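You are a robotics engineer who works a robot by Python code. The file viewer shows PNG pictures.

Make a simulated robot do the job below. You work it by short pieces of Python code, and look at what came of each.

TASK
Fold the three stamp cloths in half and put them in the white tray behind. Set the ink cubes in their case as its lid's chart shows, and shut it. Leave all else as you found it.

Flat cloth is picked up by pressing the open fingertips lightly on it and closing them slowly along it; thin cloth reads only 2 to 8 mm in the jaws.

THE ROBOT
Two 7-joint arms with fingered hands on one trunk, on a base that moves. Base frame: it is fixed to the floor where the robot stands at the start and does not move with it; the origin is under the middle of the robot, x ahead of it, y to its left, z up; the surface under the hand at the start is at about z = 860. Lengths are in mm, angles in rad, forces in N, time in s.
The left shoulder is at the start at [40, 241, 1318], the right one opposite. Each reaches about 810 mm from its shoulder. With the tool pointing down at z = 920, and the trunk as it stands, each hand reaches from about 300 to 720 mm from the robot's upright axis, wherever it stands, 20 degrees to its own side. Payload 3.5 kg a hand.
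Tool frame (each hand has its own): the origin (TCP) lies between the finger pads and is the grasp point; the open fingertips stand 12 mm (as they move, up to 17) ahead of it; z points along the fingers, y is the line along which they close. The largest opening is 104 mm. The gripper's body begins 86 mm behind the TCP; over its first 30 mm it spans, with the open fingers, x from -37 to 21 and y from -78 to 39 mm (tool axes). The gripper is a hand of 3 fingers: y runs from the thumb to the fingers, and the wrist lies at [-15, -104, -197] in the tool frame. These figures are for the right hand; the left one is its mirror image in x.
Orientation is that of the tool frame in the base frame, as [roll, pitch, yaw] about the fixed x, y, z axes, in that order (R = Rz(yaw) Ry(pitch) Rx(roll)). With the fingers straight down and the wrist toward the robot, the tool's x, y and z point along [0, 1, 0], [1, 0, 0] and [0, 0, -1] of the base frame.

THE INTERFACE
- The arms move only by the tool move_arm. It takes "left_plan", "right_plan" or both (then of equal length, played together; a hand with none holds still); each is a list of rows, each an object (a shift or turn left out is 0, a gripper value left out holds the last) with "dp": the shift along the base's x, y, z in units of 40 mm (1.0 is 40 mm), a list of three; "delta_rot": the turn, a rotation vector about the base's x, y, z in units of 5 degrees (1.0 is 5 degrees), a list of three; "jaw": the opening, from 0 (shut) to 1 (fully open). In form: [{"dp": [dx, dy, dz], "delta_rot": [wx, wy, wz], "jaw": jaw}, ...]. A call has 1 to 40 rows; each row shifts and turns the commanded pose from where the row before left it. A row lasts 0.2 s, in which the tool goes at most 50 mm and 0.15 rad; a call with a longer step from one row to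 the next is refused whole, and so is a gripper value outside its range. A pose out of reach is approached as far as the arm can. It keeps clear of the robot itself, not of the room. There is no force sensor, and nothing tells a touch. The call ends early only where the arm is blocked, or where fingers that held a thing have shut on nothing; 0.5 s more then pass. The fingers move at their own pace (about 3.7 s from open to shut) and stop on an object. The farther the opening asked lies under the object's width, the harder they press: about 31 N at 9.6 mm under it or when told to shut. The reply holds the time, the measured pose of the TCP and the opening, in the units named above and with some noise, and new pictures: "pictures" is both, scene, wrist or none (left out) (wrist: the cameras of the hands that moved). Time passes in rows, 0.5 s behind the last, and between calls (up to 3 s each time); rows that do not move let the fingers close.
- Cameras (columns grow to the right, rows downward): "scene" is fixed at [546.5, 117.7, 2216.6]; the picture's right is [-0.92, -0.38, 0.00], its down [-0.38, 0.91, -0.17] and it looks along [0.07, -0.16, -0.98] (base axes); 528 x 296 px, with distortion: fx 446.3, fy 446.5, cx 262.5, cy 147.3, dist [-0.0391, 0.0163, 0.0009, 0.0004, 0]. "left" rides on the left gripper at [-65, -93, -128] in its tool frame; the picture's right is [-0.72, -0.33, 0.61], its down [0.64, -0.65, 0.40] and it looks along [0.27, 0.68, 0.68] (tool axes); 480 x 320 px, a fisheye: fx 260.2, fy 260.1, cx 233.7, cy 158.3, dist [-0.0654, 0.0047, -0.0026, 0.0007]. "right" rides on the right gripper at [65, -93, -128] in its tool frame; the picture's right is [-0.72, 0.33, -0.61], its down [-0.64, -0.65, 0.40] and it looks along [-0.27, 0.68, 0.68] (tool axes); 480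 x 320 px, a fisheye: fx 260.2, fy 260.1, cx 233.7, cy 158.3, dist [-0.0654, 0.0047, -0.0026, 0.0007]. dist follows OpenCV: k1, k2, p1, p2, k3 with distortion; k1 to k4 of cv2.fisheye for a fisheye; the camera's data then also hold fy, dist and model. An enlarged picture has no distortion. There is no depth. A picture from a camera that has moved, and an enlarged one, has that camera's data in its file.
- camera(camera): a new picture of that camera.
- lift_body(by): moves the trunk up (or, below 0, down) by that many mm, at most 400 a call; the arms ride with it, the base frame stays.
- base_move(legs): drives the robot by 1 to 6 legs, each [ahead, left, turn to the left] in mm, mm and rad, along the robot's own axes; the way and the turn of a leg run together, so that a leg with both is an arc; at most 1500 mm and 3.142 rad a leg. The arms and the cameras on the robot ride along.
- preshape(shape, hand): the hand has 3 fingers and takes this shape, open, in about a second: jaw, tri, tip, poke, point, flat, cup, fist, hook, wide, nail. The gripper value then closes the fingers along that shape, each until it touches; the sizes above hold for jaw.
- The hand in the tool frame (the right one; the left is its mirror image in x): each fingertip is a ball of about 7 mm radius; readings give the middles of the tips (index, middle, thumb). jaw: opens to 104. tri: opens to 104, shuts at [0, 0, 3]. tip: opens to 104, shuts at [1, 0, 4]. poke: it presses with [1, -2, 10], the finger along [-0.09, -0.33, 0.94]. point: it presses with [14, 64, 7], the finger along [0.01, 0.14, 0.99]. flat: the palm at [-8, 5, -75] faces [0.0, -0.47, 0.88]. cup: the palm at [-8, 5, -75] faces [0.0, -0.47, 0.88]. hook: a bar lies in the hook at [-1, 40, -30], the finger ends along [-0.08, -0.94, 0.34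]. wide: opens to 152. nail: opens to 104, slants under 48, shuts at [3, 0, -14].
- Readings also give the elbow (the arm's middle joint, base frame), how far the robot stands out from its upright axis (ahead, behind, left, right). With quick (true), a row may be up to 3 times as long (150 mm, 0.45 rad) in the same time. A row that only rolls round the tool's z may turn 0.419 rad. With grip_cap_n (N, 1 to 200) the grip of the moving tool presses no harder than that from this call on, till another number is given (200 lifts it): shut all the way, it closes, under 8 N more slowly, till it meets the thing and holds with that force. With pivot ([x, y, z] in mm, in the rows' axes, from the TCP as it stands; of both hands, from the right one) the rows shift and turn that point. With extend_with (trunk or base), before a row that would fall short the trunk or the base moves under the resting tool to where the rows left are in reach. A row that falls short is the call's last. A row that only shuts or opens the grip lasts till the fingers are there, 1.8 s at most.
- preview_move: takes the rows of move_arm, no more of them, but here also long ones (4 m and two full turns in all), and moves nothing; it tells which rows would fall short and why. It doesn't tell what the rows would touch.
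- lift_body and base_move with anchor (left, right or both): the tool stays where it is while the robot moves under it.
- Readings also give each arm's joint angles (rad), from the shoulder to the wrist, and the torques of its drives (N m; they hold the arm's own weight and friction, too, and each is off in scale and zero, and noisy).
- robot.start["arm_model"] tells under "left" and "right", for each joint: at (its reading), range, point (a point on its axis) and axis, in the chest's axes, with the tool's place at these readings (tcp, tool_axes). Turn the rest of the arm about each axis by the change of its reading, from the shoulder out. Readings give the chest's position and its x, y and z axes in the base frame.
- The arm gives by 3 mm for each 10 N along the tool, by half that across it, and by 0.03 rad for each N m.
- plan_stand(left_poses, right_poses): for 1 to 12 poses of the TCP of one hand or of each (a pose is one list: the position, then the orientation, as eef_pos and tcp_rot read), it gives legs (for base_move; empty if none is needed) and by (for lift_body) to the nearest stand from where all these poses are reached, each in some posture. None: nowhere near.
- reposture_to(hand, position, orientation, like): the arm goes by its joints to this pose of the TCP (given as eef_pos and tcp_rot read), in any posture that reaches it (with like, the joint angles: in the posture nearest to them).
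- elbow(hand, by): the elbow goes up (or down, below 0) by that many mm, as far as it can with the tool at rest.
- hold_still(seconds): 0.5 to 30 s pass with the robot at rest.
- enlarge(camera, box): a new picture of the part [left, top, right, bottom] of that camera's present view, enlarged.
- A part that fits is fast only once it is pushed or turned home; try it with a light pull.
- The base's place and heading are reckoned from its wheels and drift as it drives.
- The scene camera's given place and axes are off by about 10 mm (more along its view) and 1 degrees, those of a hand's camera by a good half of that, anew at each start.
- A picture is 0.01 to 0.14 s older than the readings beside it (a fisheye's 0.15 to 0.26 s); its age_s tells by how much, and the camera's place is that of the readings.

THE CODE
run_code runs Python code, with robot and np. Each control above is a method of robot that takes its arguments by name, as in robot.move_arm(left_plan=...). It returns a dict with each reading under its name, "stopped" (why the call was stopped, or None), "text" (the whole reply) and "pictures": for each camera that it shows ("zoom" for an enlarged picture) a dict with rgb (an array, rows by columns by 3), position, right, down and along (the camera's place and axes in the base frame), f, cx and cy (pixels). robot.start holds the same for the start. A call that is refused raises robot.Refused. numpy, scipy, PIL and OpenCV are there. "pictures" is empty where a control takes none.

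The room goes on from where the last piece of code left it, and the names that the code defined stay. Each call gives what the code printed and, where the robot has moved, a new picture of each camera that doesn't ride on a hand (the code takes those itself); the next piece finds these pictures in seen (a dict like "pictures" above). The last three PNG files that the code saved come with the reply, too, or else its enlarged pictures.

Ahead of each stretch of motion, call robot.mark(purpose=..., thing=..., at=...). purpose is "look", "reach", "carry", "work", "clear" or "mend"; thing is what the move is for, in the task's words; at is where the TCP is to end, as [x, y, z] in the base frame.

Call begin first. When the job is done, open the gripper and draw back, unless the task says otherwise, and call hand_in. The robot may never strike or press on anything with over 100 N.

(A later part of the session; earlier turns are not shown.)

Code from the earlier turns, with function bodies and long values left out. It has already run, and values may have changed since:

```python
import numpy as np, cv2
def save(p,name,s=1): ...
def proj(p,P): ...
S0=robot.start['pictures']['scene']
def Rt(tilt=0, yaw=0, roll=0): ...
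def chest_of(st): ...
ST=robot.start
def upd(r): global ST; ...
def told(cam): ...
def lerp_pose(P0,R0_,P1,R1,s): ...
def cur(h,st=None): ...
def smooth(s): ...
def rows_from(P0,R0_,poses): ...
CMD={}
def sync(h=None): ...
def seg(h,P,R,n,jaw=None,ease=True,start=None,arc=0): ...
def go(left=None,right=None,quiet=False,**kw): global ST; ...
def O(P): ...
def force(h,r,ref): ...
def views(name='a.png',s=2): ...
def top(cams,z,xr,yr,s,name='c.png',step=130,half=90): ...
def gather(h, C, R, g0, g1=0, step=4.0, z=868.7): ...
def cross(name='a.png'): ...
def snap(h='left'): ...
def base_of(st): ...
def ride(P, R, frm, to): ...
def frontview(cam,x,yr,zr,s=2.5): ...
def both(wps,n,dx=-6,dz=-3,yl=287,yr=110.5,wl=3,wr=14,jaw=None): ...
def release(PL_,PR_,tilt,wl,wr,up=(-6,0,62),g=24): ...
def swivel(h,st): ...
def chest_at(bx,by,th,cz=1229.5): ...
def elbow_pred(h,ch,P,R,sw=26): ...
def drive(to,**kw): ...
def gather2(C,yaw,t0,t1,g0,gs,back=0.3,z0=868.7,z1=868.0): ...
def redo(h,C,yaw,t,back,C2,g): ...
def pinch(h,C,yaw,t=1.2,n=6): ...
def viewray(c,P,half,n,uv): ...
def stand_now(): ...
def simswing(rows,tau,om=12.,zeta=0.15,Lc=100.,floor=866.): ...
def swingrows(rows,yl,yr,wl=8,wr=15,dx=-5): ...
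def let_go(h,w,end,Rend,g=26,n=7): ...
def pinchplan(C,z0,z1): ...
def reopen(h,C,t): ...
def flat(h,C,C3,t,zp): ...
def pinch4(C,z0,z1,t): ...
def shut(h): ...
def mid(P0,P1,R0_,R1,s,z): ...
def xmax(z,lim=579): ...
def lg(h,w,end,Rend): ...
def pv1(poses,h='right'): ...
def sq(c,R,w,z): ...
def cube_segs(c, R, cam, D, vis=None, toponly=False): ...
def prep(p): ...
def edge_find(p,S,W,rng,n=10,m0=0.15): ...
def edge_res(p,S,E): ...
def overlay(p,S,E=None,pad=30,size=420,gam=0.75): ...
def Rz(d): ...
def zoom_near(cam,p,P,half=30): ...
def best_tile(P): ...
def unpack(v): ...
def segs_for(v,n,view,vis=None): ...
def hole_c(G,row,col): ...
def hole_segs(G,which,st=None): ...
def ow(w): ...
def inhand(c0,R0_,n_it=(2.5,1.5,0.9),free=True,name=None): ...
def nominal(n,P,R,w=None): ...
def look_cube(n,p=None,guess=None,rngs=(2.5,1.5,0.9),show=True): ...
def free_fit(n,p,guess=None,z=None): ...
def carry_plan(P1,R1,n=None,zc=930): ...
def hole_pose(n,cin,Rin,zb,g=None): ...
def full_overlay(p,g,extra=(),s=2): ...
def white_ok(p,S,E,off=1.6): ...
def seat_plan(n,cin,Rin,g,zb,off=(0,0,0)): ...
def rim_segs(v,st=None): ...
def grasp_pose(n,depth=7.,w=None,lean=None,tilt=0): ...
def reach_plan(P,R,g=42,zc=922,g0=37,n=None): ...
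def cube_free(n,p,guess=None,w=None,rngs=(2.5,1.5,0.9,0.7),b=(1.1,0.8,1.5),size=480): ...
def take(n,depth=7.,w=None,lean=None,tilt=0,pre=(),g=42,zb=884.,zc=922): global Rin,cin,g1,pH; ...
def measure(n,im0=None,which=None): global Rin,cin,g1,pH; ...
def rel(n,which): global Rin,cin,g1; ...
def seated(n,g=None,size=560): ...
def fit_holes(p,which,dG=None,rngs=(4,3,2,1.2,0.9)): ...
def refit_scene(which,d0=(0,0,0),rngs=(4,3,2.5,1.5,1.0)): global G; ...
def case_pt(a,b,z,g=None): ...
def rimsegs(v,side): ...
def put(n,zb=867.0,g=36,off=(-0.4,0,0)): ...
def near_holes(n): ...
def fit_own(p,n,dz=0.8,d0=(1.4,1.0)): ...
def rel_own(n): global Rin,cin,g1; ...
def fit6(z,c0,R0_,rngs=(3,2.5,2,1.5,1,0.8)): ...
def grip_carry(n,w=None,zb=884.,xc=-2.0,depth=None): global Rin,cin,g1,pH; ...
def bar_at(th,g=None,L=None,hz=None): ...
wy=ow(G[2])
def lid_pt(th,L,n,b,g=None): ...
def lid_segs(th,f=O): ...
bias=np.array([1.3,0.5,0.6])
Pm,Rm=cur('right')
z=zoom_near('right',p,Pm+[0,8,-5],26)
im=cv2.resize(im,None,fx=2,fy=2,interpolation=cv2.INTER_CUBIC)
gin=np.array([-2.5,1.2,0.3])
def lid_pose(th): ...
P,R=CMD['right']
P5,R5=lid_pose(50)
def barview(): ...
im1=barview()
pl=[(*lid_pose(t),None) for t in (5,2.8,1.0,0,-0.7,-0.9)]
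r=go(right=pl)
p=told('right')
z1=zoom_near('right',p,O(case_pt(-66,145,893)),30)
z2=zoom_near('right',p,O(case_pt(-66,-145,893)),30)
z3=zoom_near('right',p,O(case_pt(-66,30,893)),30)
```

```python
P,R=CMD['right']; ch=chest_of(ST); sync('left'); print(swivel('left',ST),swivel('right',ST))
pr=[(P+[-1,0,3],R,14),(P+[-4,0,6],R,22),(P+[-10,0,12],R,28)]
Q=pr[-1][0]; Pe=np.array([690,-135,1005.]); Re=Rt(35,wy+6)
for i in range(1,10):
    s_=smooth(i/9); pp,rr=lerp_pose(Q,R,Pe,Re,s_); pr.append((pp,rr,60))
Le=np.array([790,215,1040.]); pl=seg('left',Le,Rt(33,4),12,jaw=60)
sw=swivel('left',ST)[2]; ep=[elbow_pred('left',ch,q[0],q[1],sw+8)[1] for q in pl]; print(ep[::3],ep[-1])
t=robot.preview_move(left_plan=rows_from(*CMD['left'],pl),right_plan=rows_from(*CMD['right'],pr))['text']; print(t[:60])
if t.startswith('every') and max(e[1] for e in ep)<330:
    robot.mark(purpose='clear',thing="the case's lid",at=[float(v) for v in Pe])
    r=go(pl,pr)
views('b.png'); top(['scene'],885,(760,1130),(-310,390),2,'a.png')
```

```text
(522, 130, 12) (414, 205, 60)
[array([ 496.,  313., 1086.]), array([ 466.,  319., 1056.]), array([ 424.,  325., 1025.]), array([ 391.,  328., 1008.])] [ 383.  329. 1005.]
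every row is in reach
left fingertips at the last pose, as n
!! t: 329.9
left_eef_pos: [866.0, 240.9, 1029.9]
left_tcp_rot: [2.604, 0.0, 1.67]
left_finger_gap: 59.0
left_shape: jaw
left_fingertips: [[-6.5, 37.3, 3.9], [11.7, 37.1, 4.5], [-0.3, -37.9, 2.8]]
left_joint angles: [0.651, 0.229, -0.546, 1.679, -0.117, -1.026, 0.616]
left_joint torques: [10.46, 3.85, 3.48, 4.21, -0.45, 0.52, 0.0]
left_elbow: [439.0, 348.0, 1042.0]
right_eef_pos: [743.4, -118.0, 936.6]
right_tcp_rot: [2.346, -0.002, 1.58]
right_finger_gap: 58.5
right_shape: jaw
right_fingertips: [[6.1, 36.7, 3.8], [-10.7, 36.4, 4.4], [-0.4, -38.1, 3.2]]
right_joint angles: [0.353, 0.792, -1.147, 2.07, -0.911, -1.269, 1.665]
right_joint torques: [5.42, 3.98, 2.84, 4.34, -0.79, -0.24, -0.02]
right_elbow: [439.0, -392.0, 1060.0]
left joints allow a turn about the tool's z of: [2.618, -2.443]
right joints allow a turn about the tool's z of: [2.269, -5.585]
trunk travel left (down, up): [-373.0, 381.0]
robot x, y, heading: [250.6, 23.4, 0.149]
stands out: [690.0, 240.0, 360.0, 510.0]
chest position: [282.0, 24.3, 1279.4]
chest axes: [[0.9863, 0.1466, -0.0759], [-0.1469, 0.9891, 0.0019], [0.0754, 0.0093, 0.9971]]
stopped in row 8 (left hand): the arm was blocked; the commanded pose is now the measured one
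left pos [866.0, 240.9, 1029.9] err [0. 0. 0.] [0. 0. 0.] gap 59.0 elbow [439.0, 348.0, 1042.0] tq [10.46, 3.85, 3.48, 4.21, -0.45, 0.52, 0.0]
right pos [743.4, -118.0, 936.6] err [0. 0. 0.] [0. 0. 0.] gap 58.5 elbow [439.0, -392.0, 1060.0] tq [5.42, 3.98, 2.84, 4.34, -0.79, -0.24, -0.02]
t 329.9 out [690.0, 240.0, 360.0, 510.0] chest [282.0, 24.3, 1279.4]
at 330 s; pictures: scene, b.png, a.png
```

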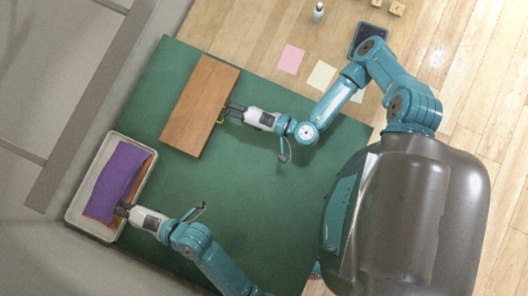

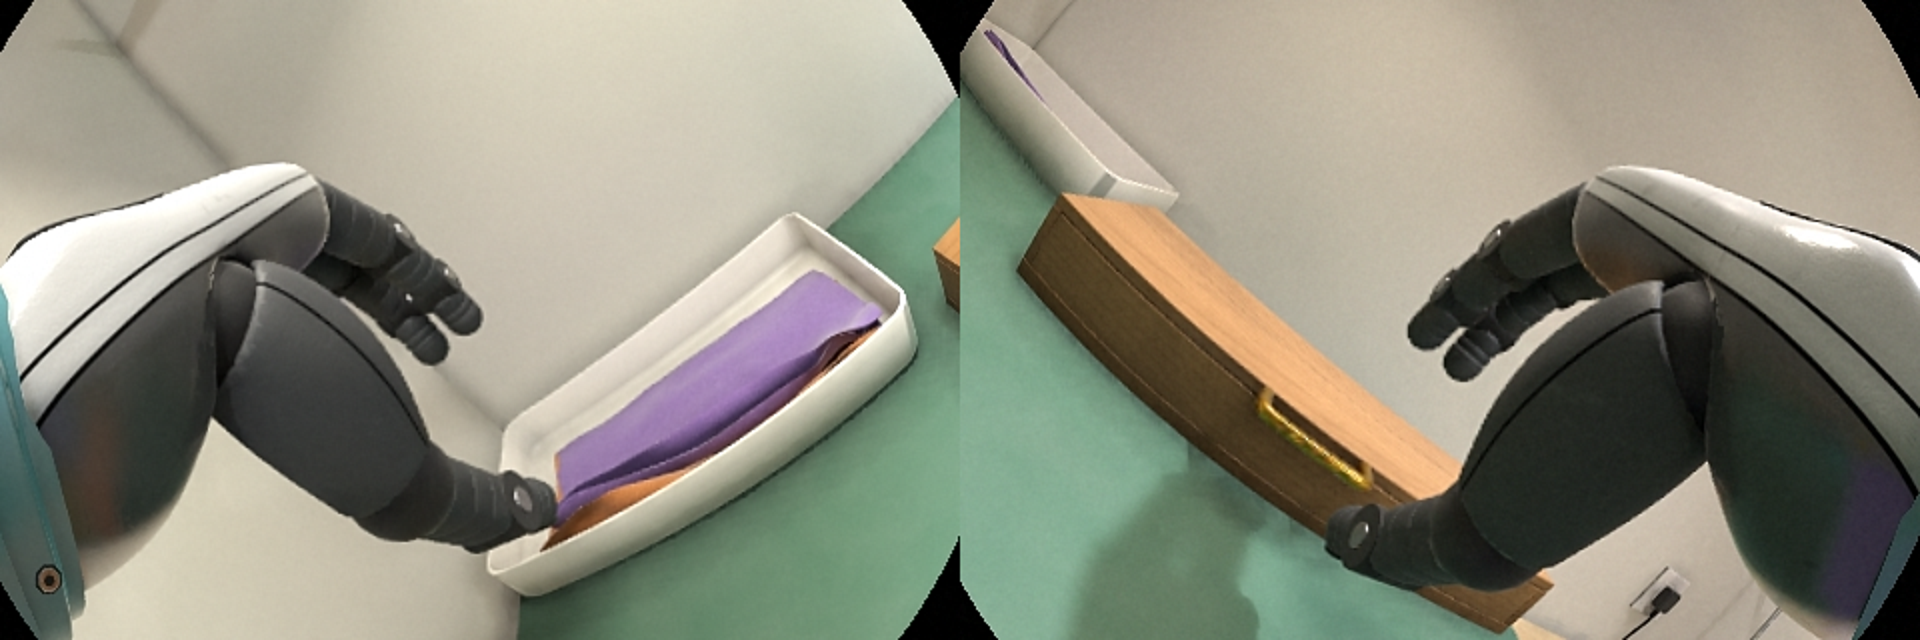

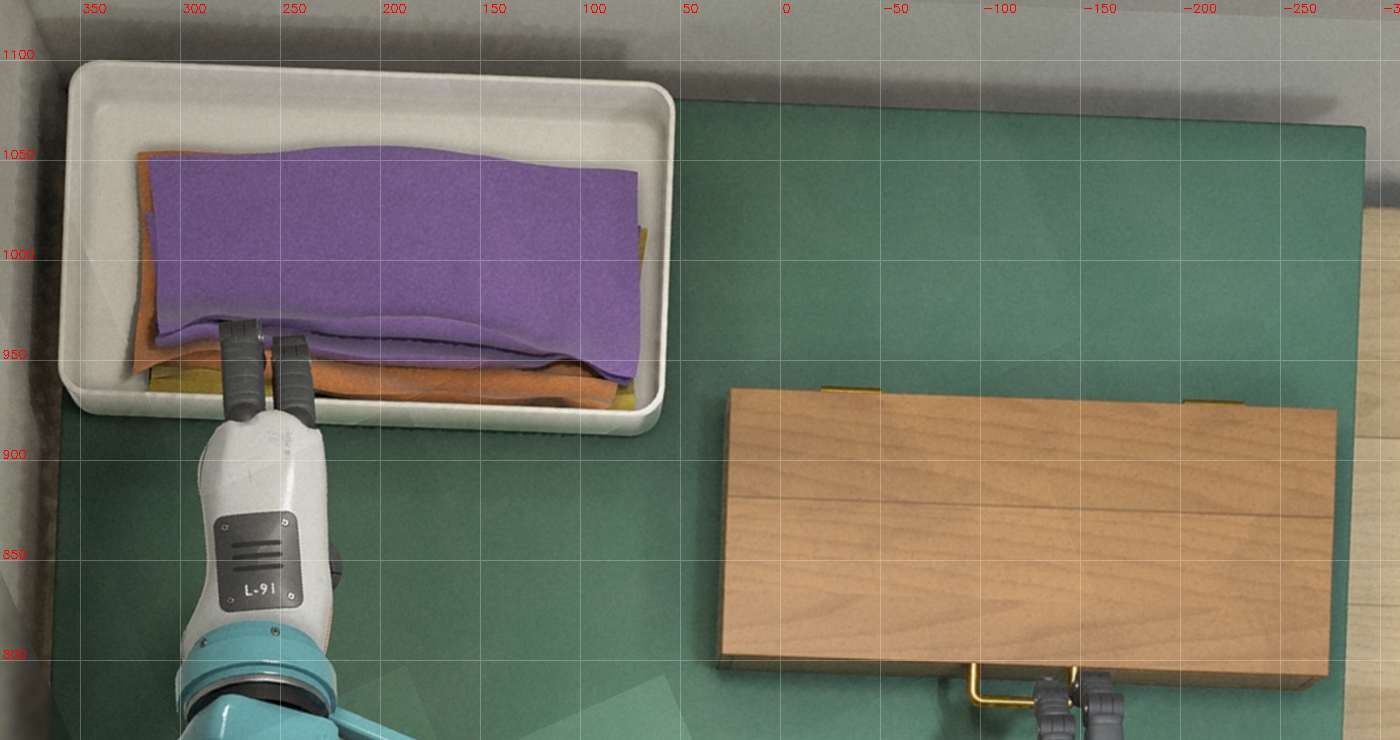

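```python
robot.mark(purpose='mend',thing='left elbow at the wall',at=[866.,241.,1030.])
r=upd(robot.elbow(hand='left',by=-18)); print(r['left_joint torques'],swivel('left',ST)); sync()
robot.mark(purpose='clear',thing="the case's lid",at=[690.,-135.,1005.])
r=go(right=seg('right',Pe,Re,6,jaw=60)); print(r['left_elbow'],r['left_joint torques'])
views('b.png'); top(['scene'],885,(330,1130),(-310,390),1.4,'a.png')
pS=told('scene'); save(np.vstack([S0['rgb'] if 'rgb' in S0 else S0['scene']['rgb'],pS['rgb']]),'c.png',2)
```

```text
t 330.6 stopped None {'L_eef_pos': [866.1, 243.1, 1029.0], 'R_eef_pos': [743.3, -116.8, 936.5], 'L_finger_gap': 59.0, 'R_finger_gap': 58.5, 'L_elbow': [432.0, 315.0, 1028.0], 'R_elbow': [439.0, -392.0, 1059.0], 'robot x, y, heading': [250.6, 23.5, 0.151], 'stands out': [690.0, 240.0, 320.0, 510.0], 'chest position': [282.0, 26.0, 1278.7]}
[11.43, -1.3, 2.57, 4.54, -0.44, 0.58, -0.02] (430, 196, 17)
right pos [690.5, -134.4, 1005.3] err [0.5 0.6 0.3] [-0.2 -0.2  0.2] gap 58.5 elbow [438.0, -440.0, 1111.0] tq [4.45, 3.99, 2.84, 3.95, -0.88, 0.14, 0.01]
t 332.3 out [690.0, 240.0, 320.0, 550.0] chest [281.9, 26.6, 1279.4]
[432.0, 315.0, 1029.0] [11.87, -1.53, 2.0, 4.32, -0.37, 0.55, -0.01]
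at 332 s; pictures: scene, b.png, a.png, c.png
```

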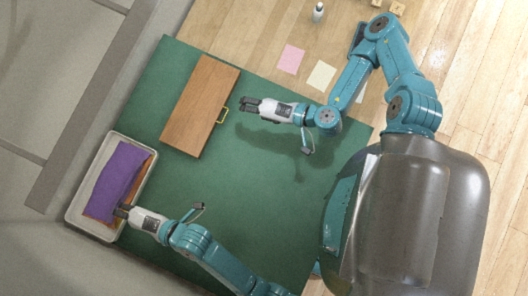

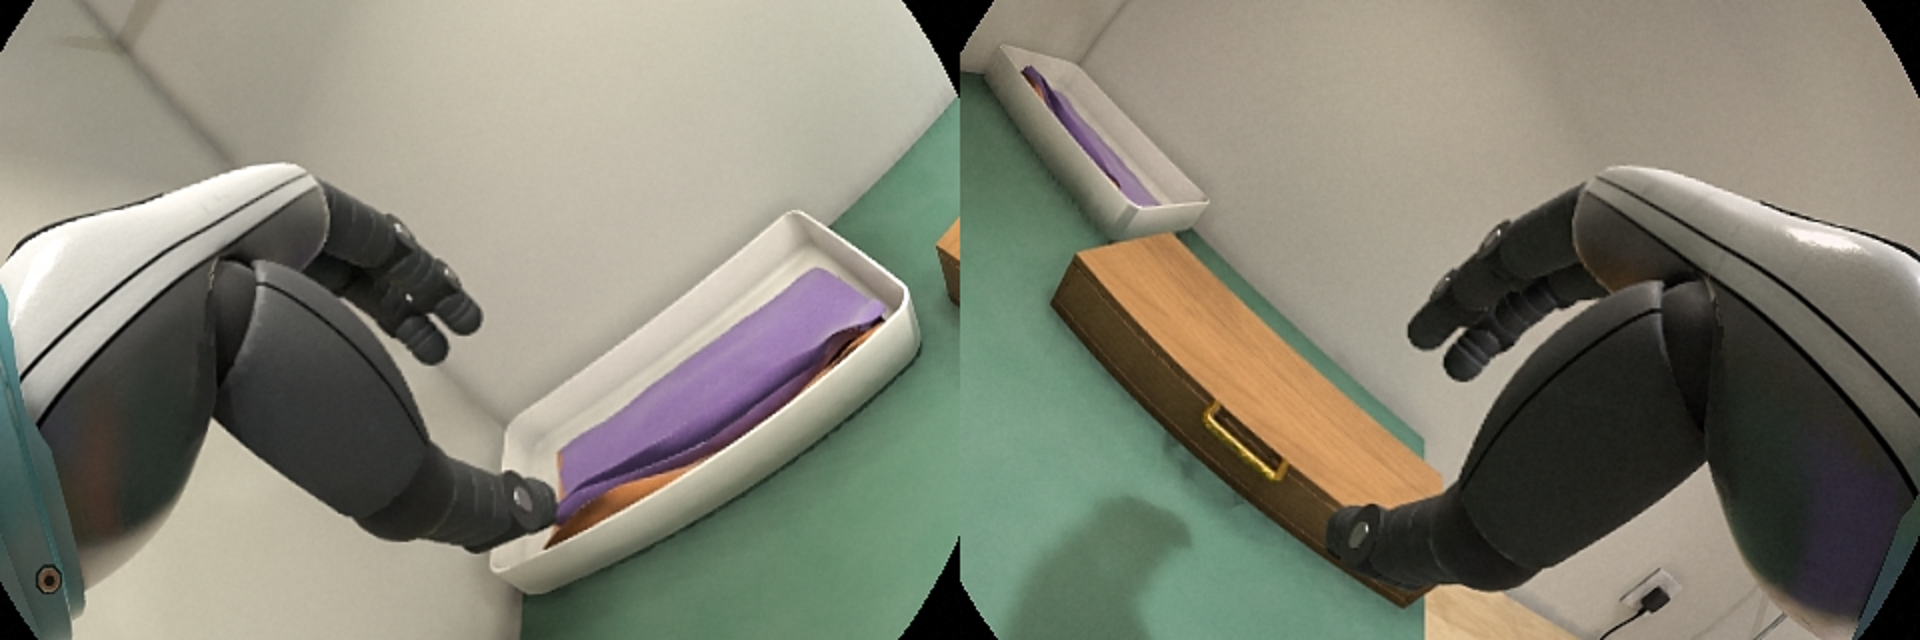

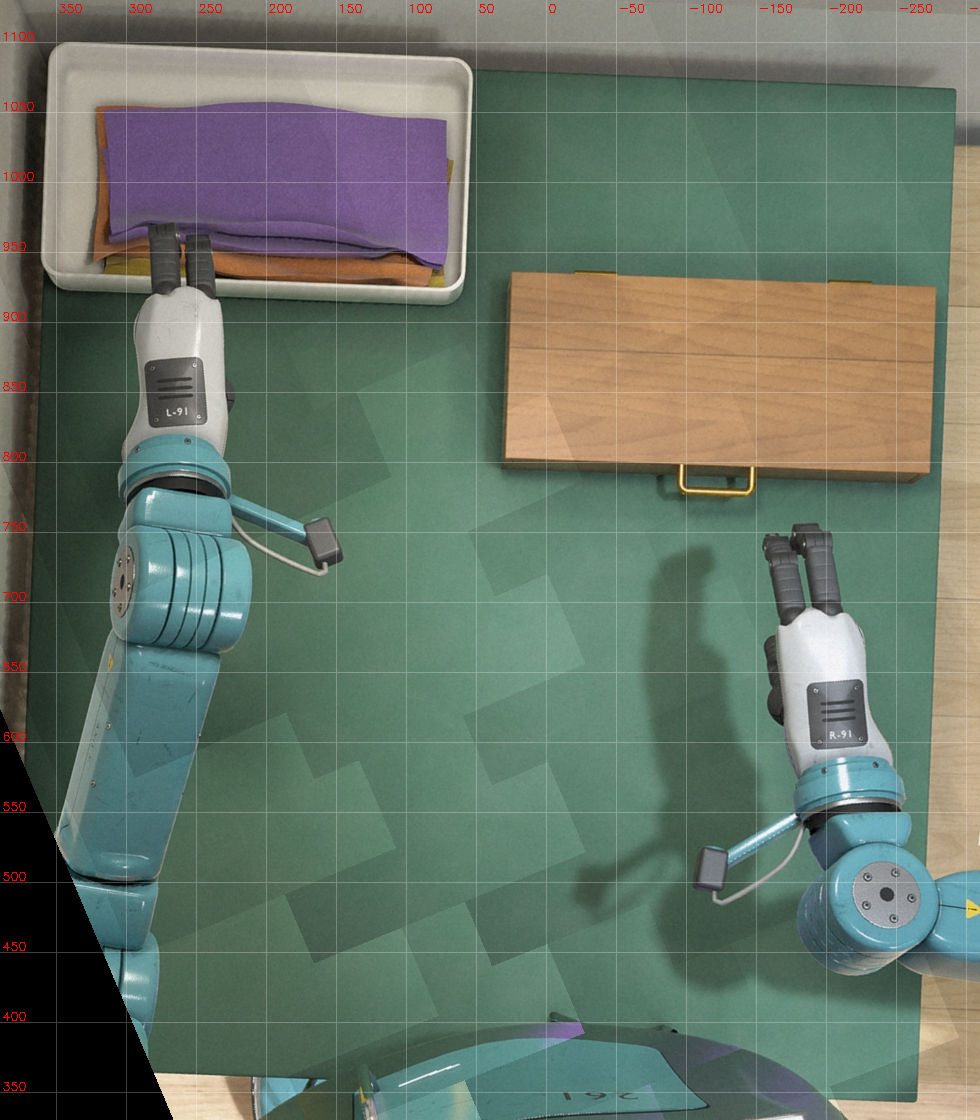

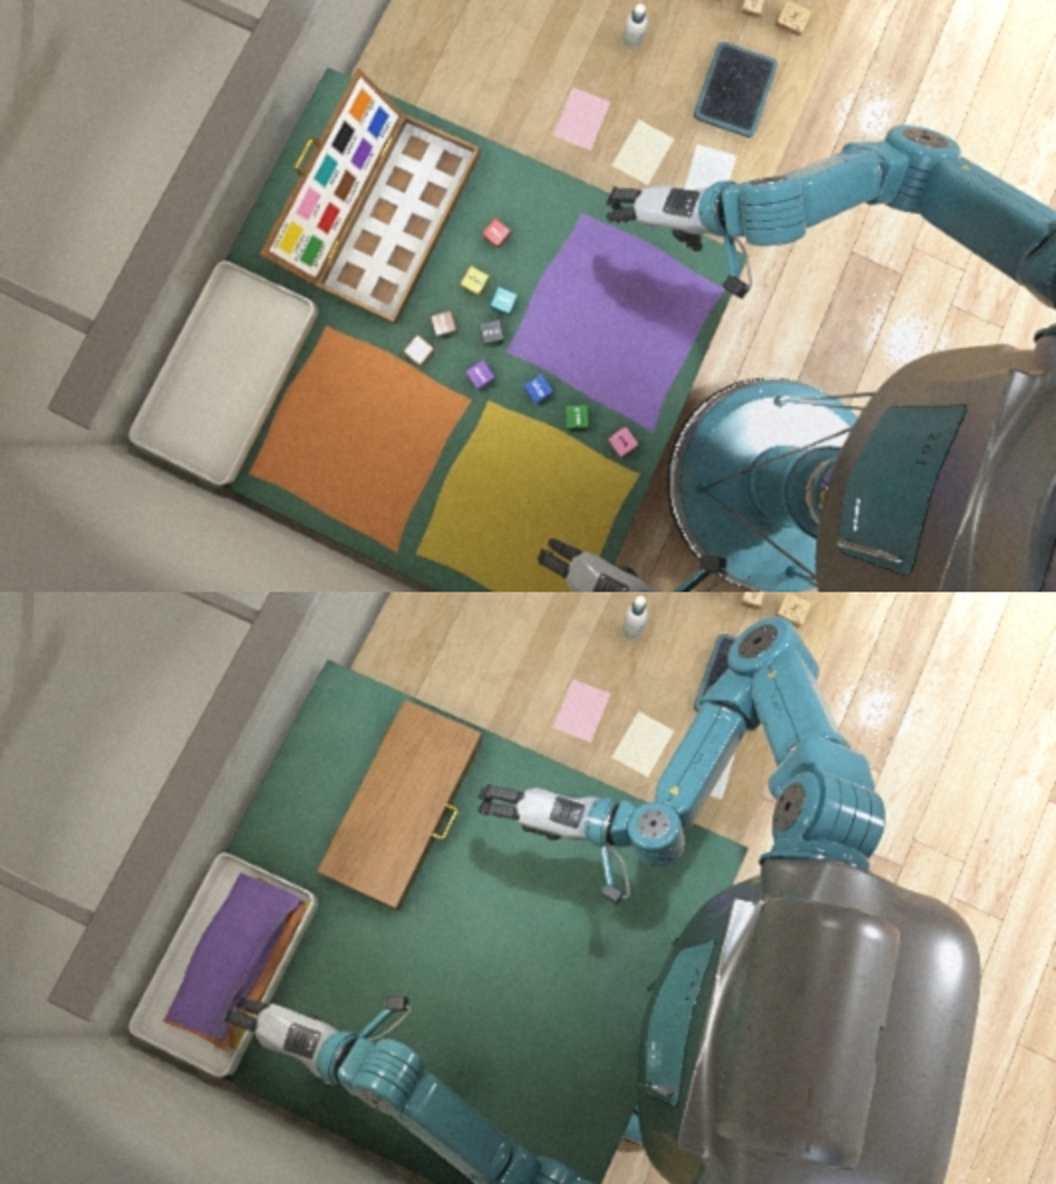

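Request:
hand_in()

```text
Handed in.
```

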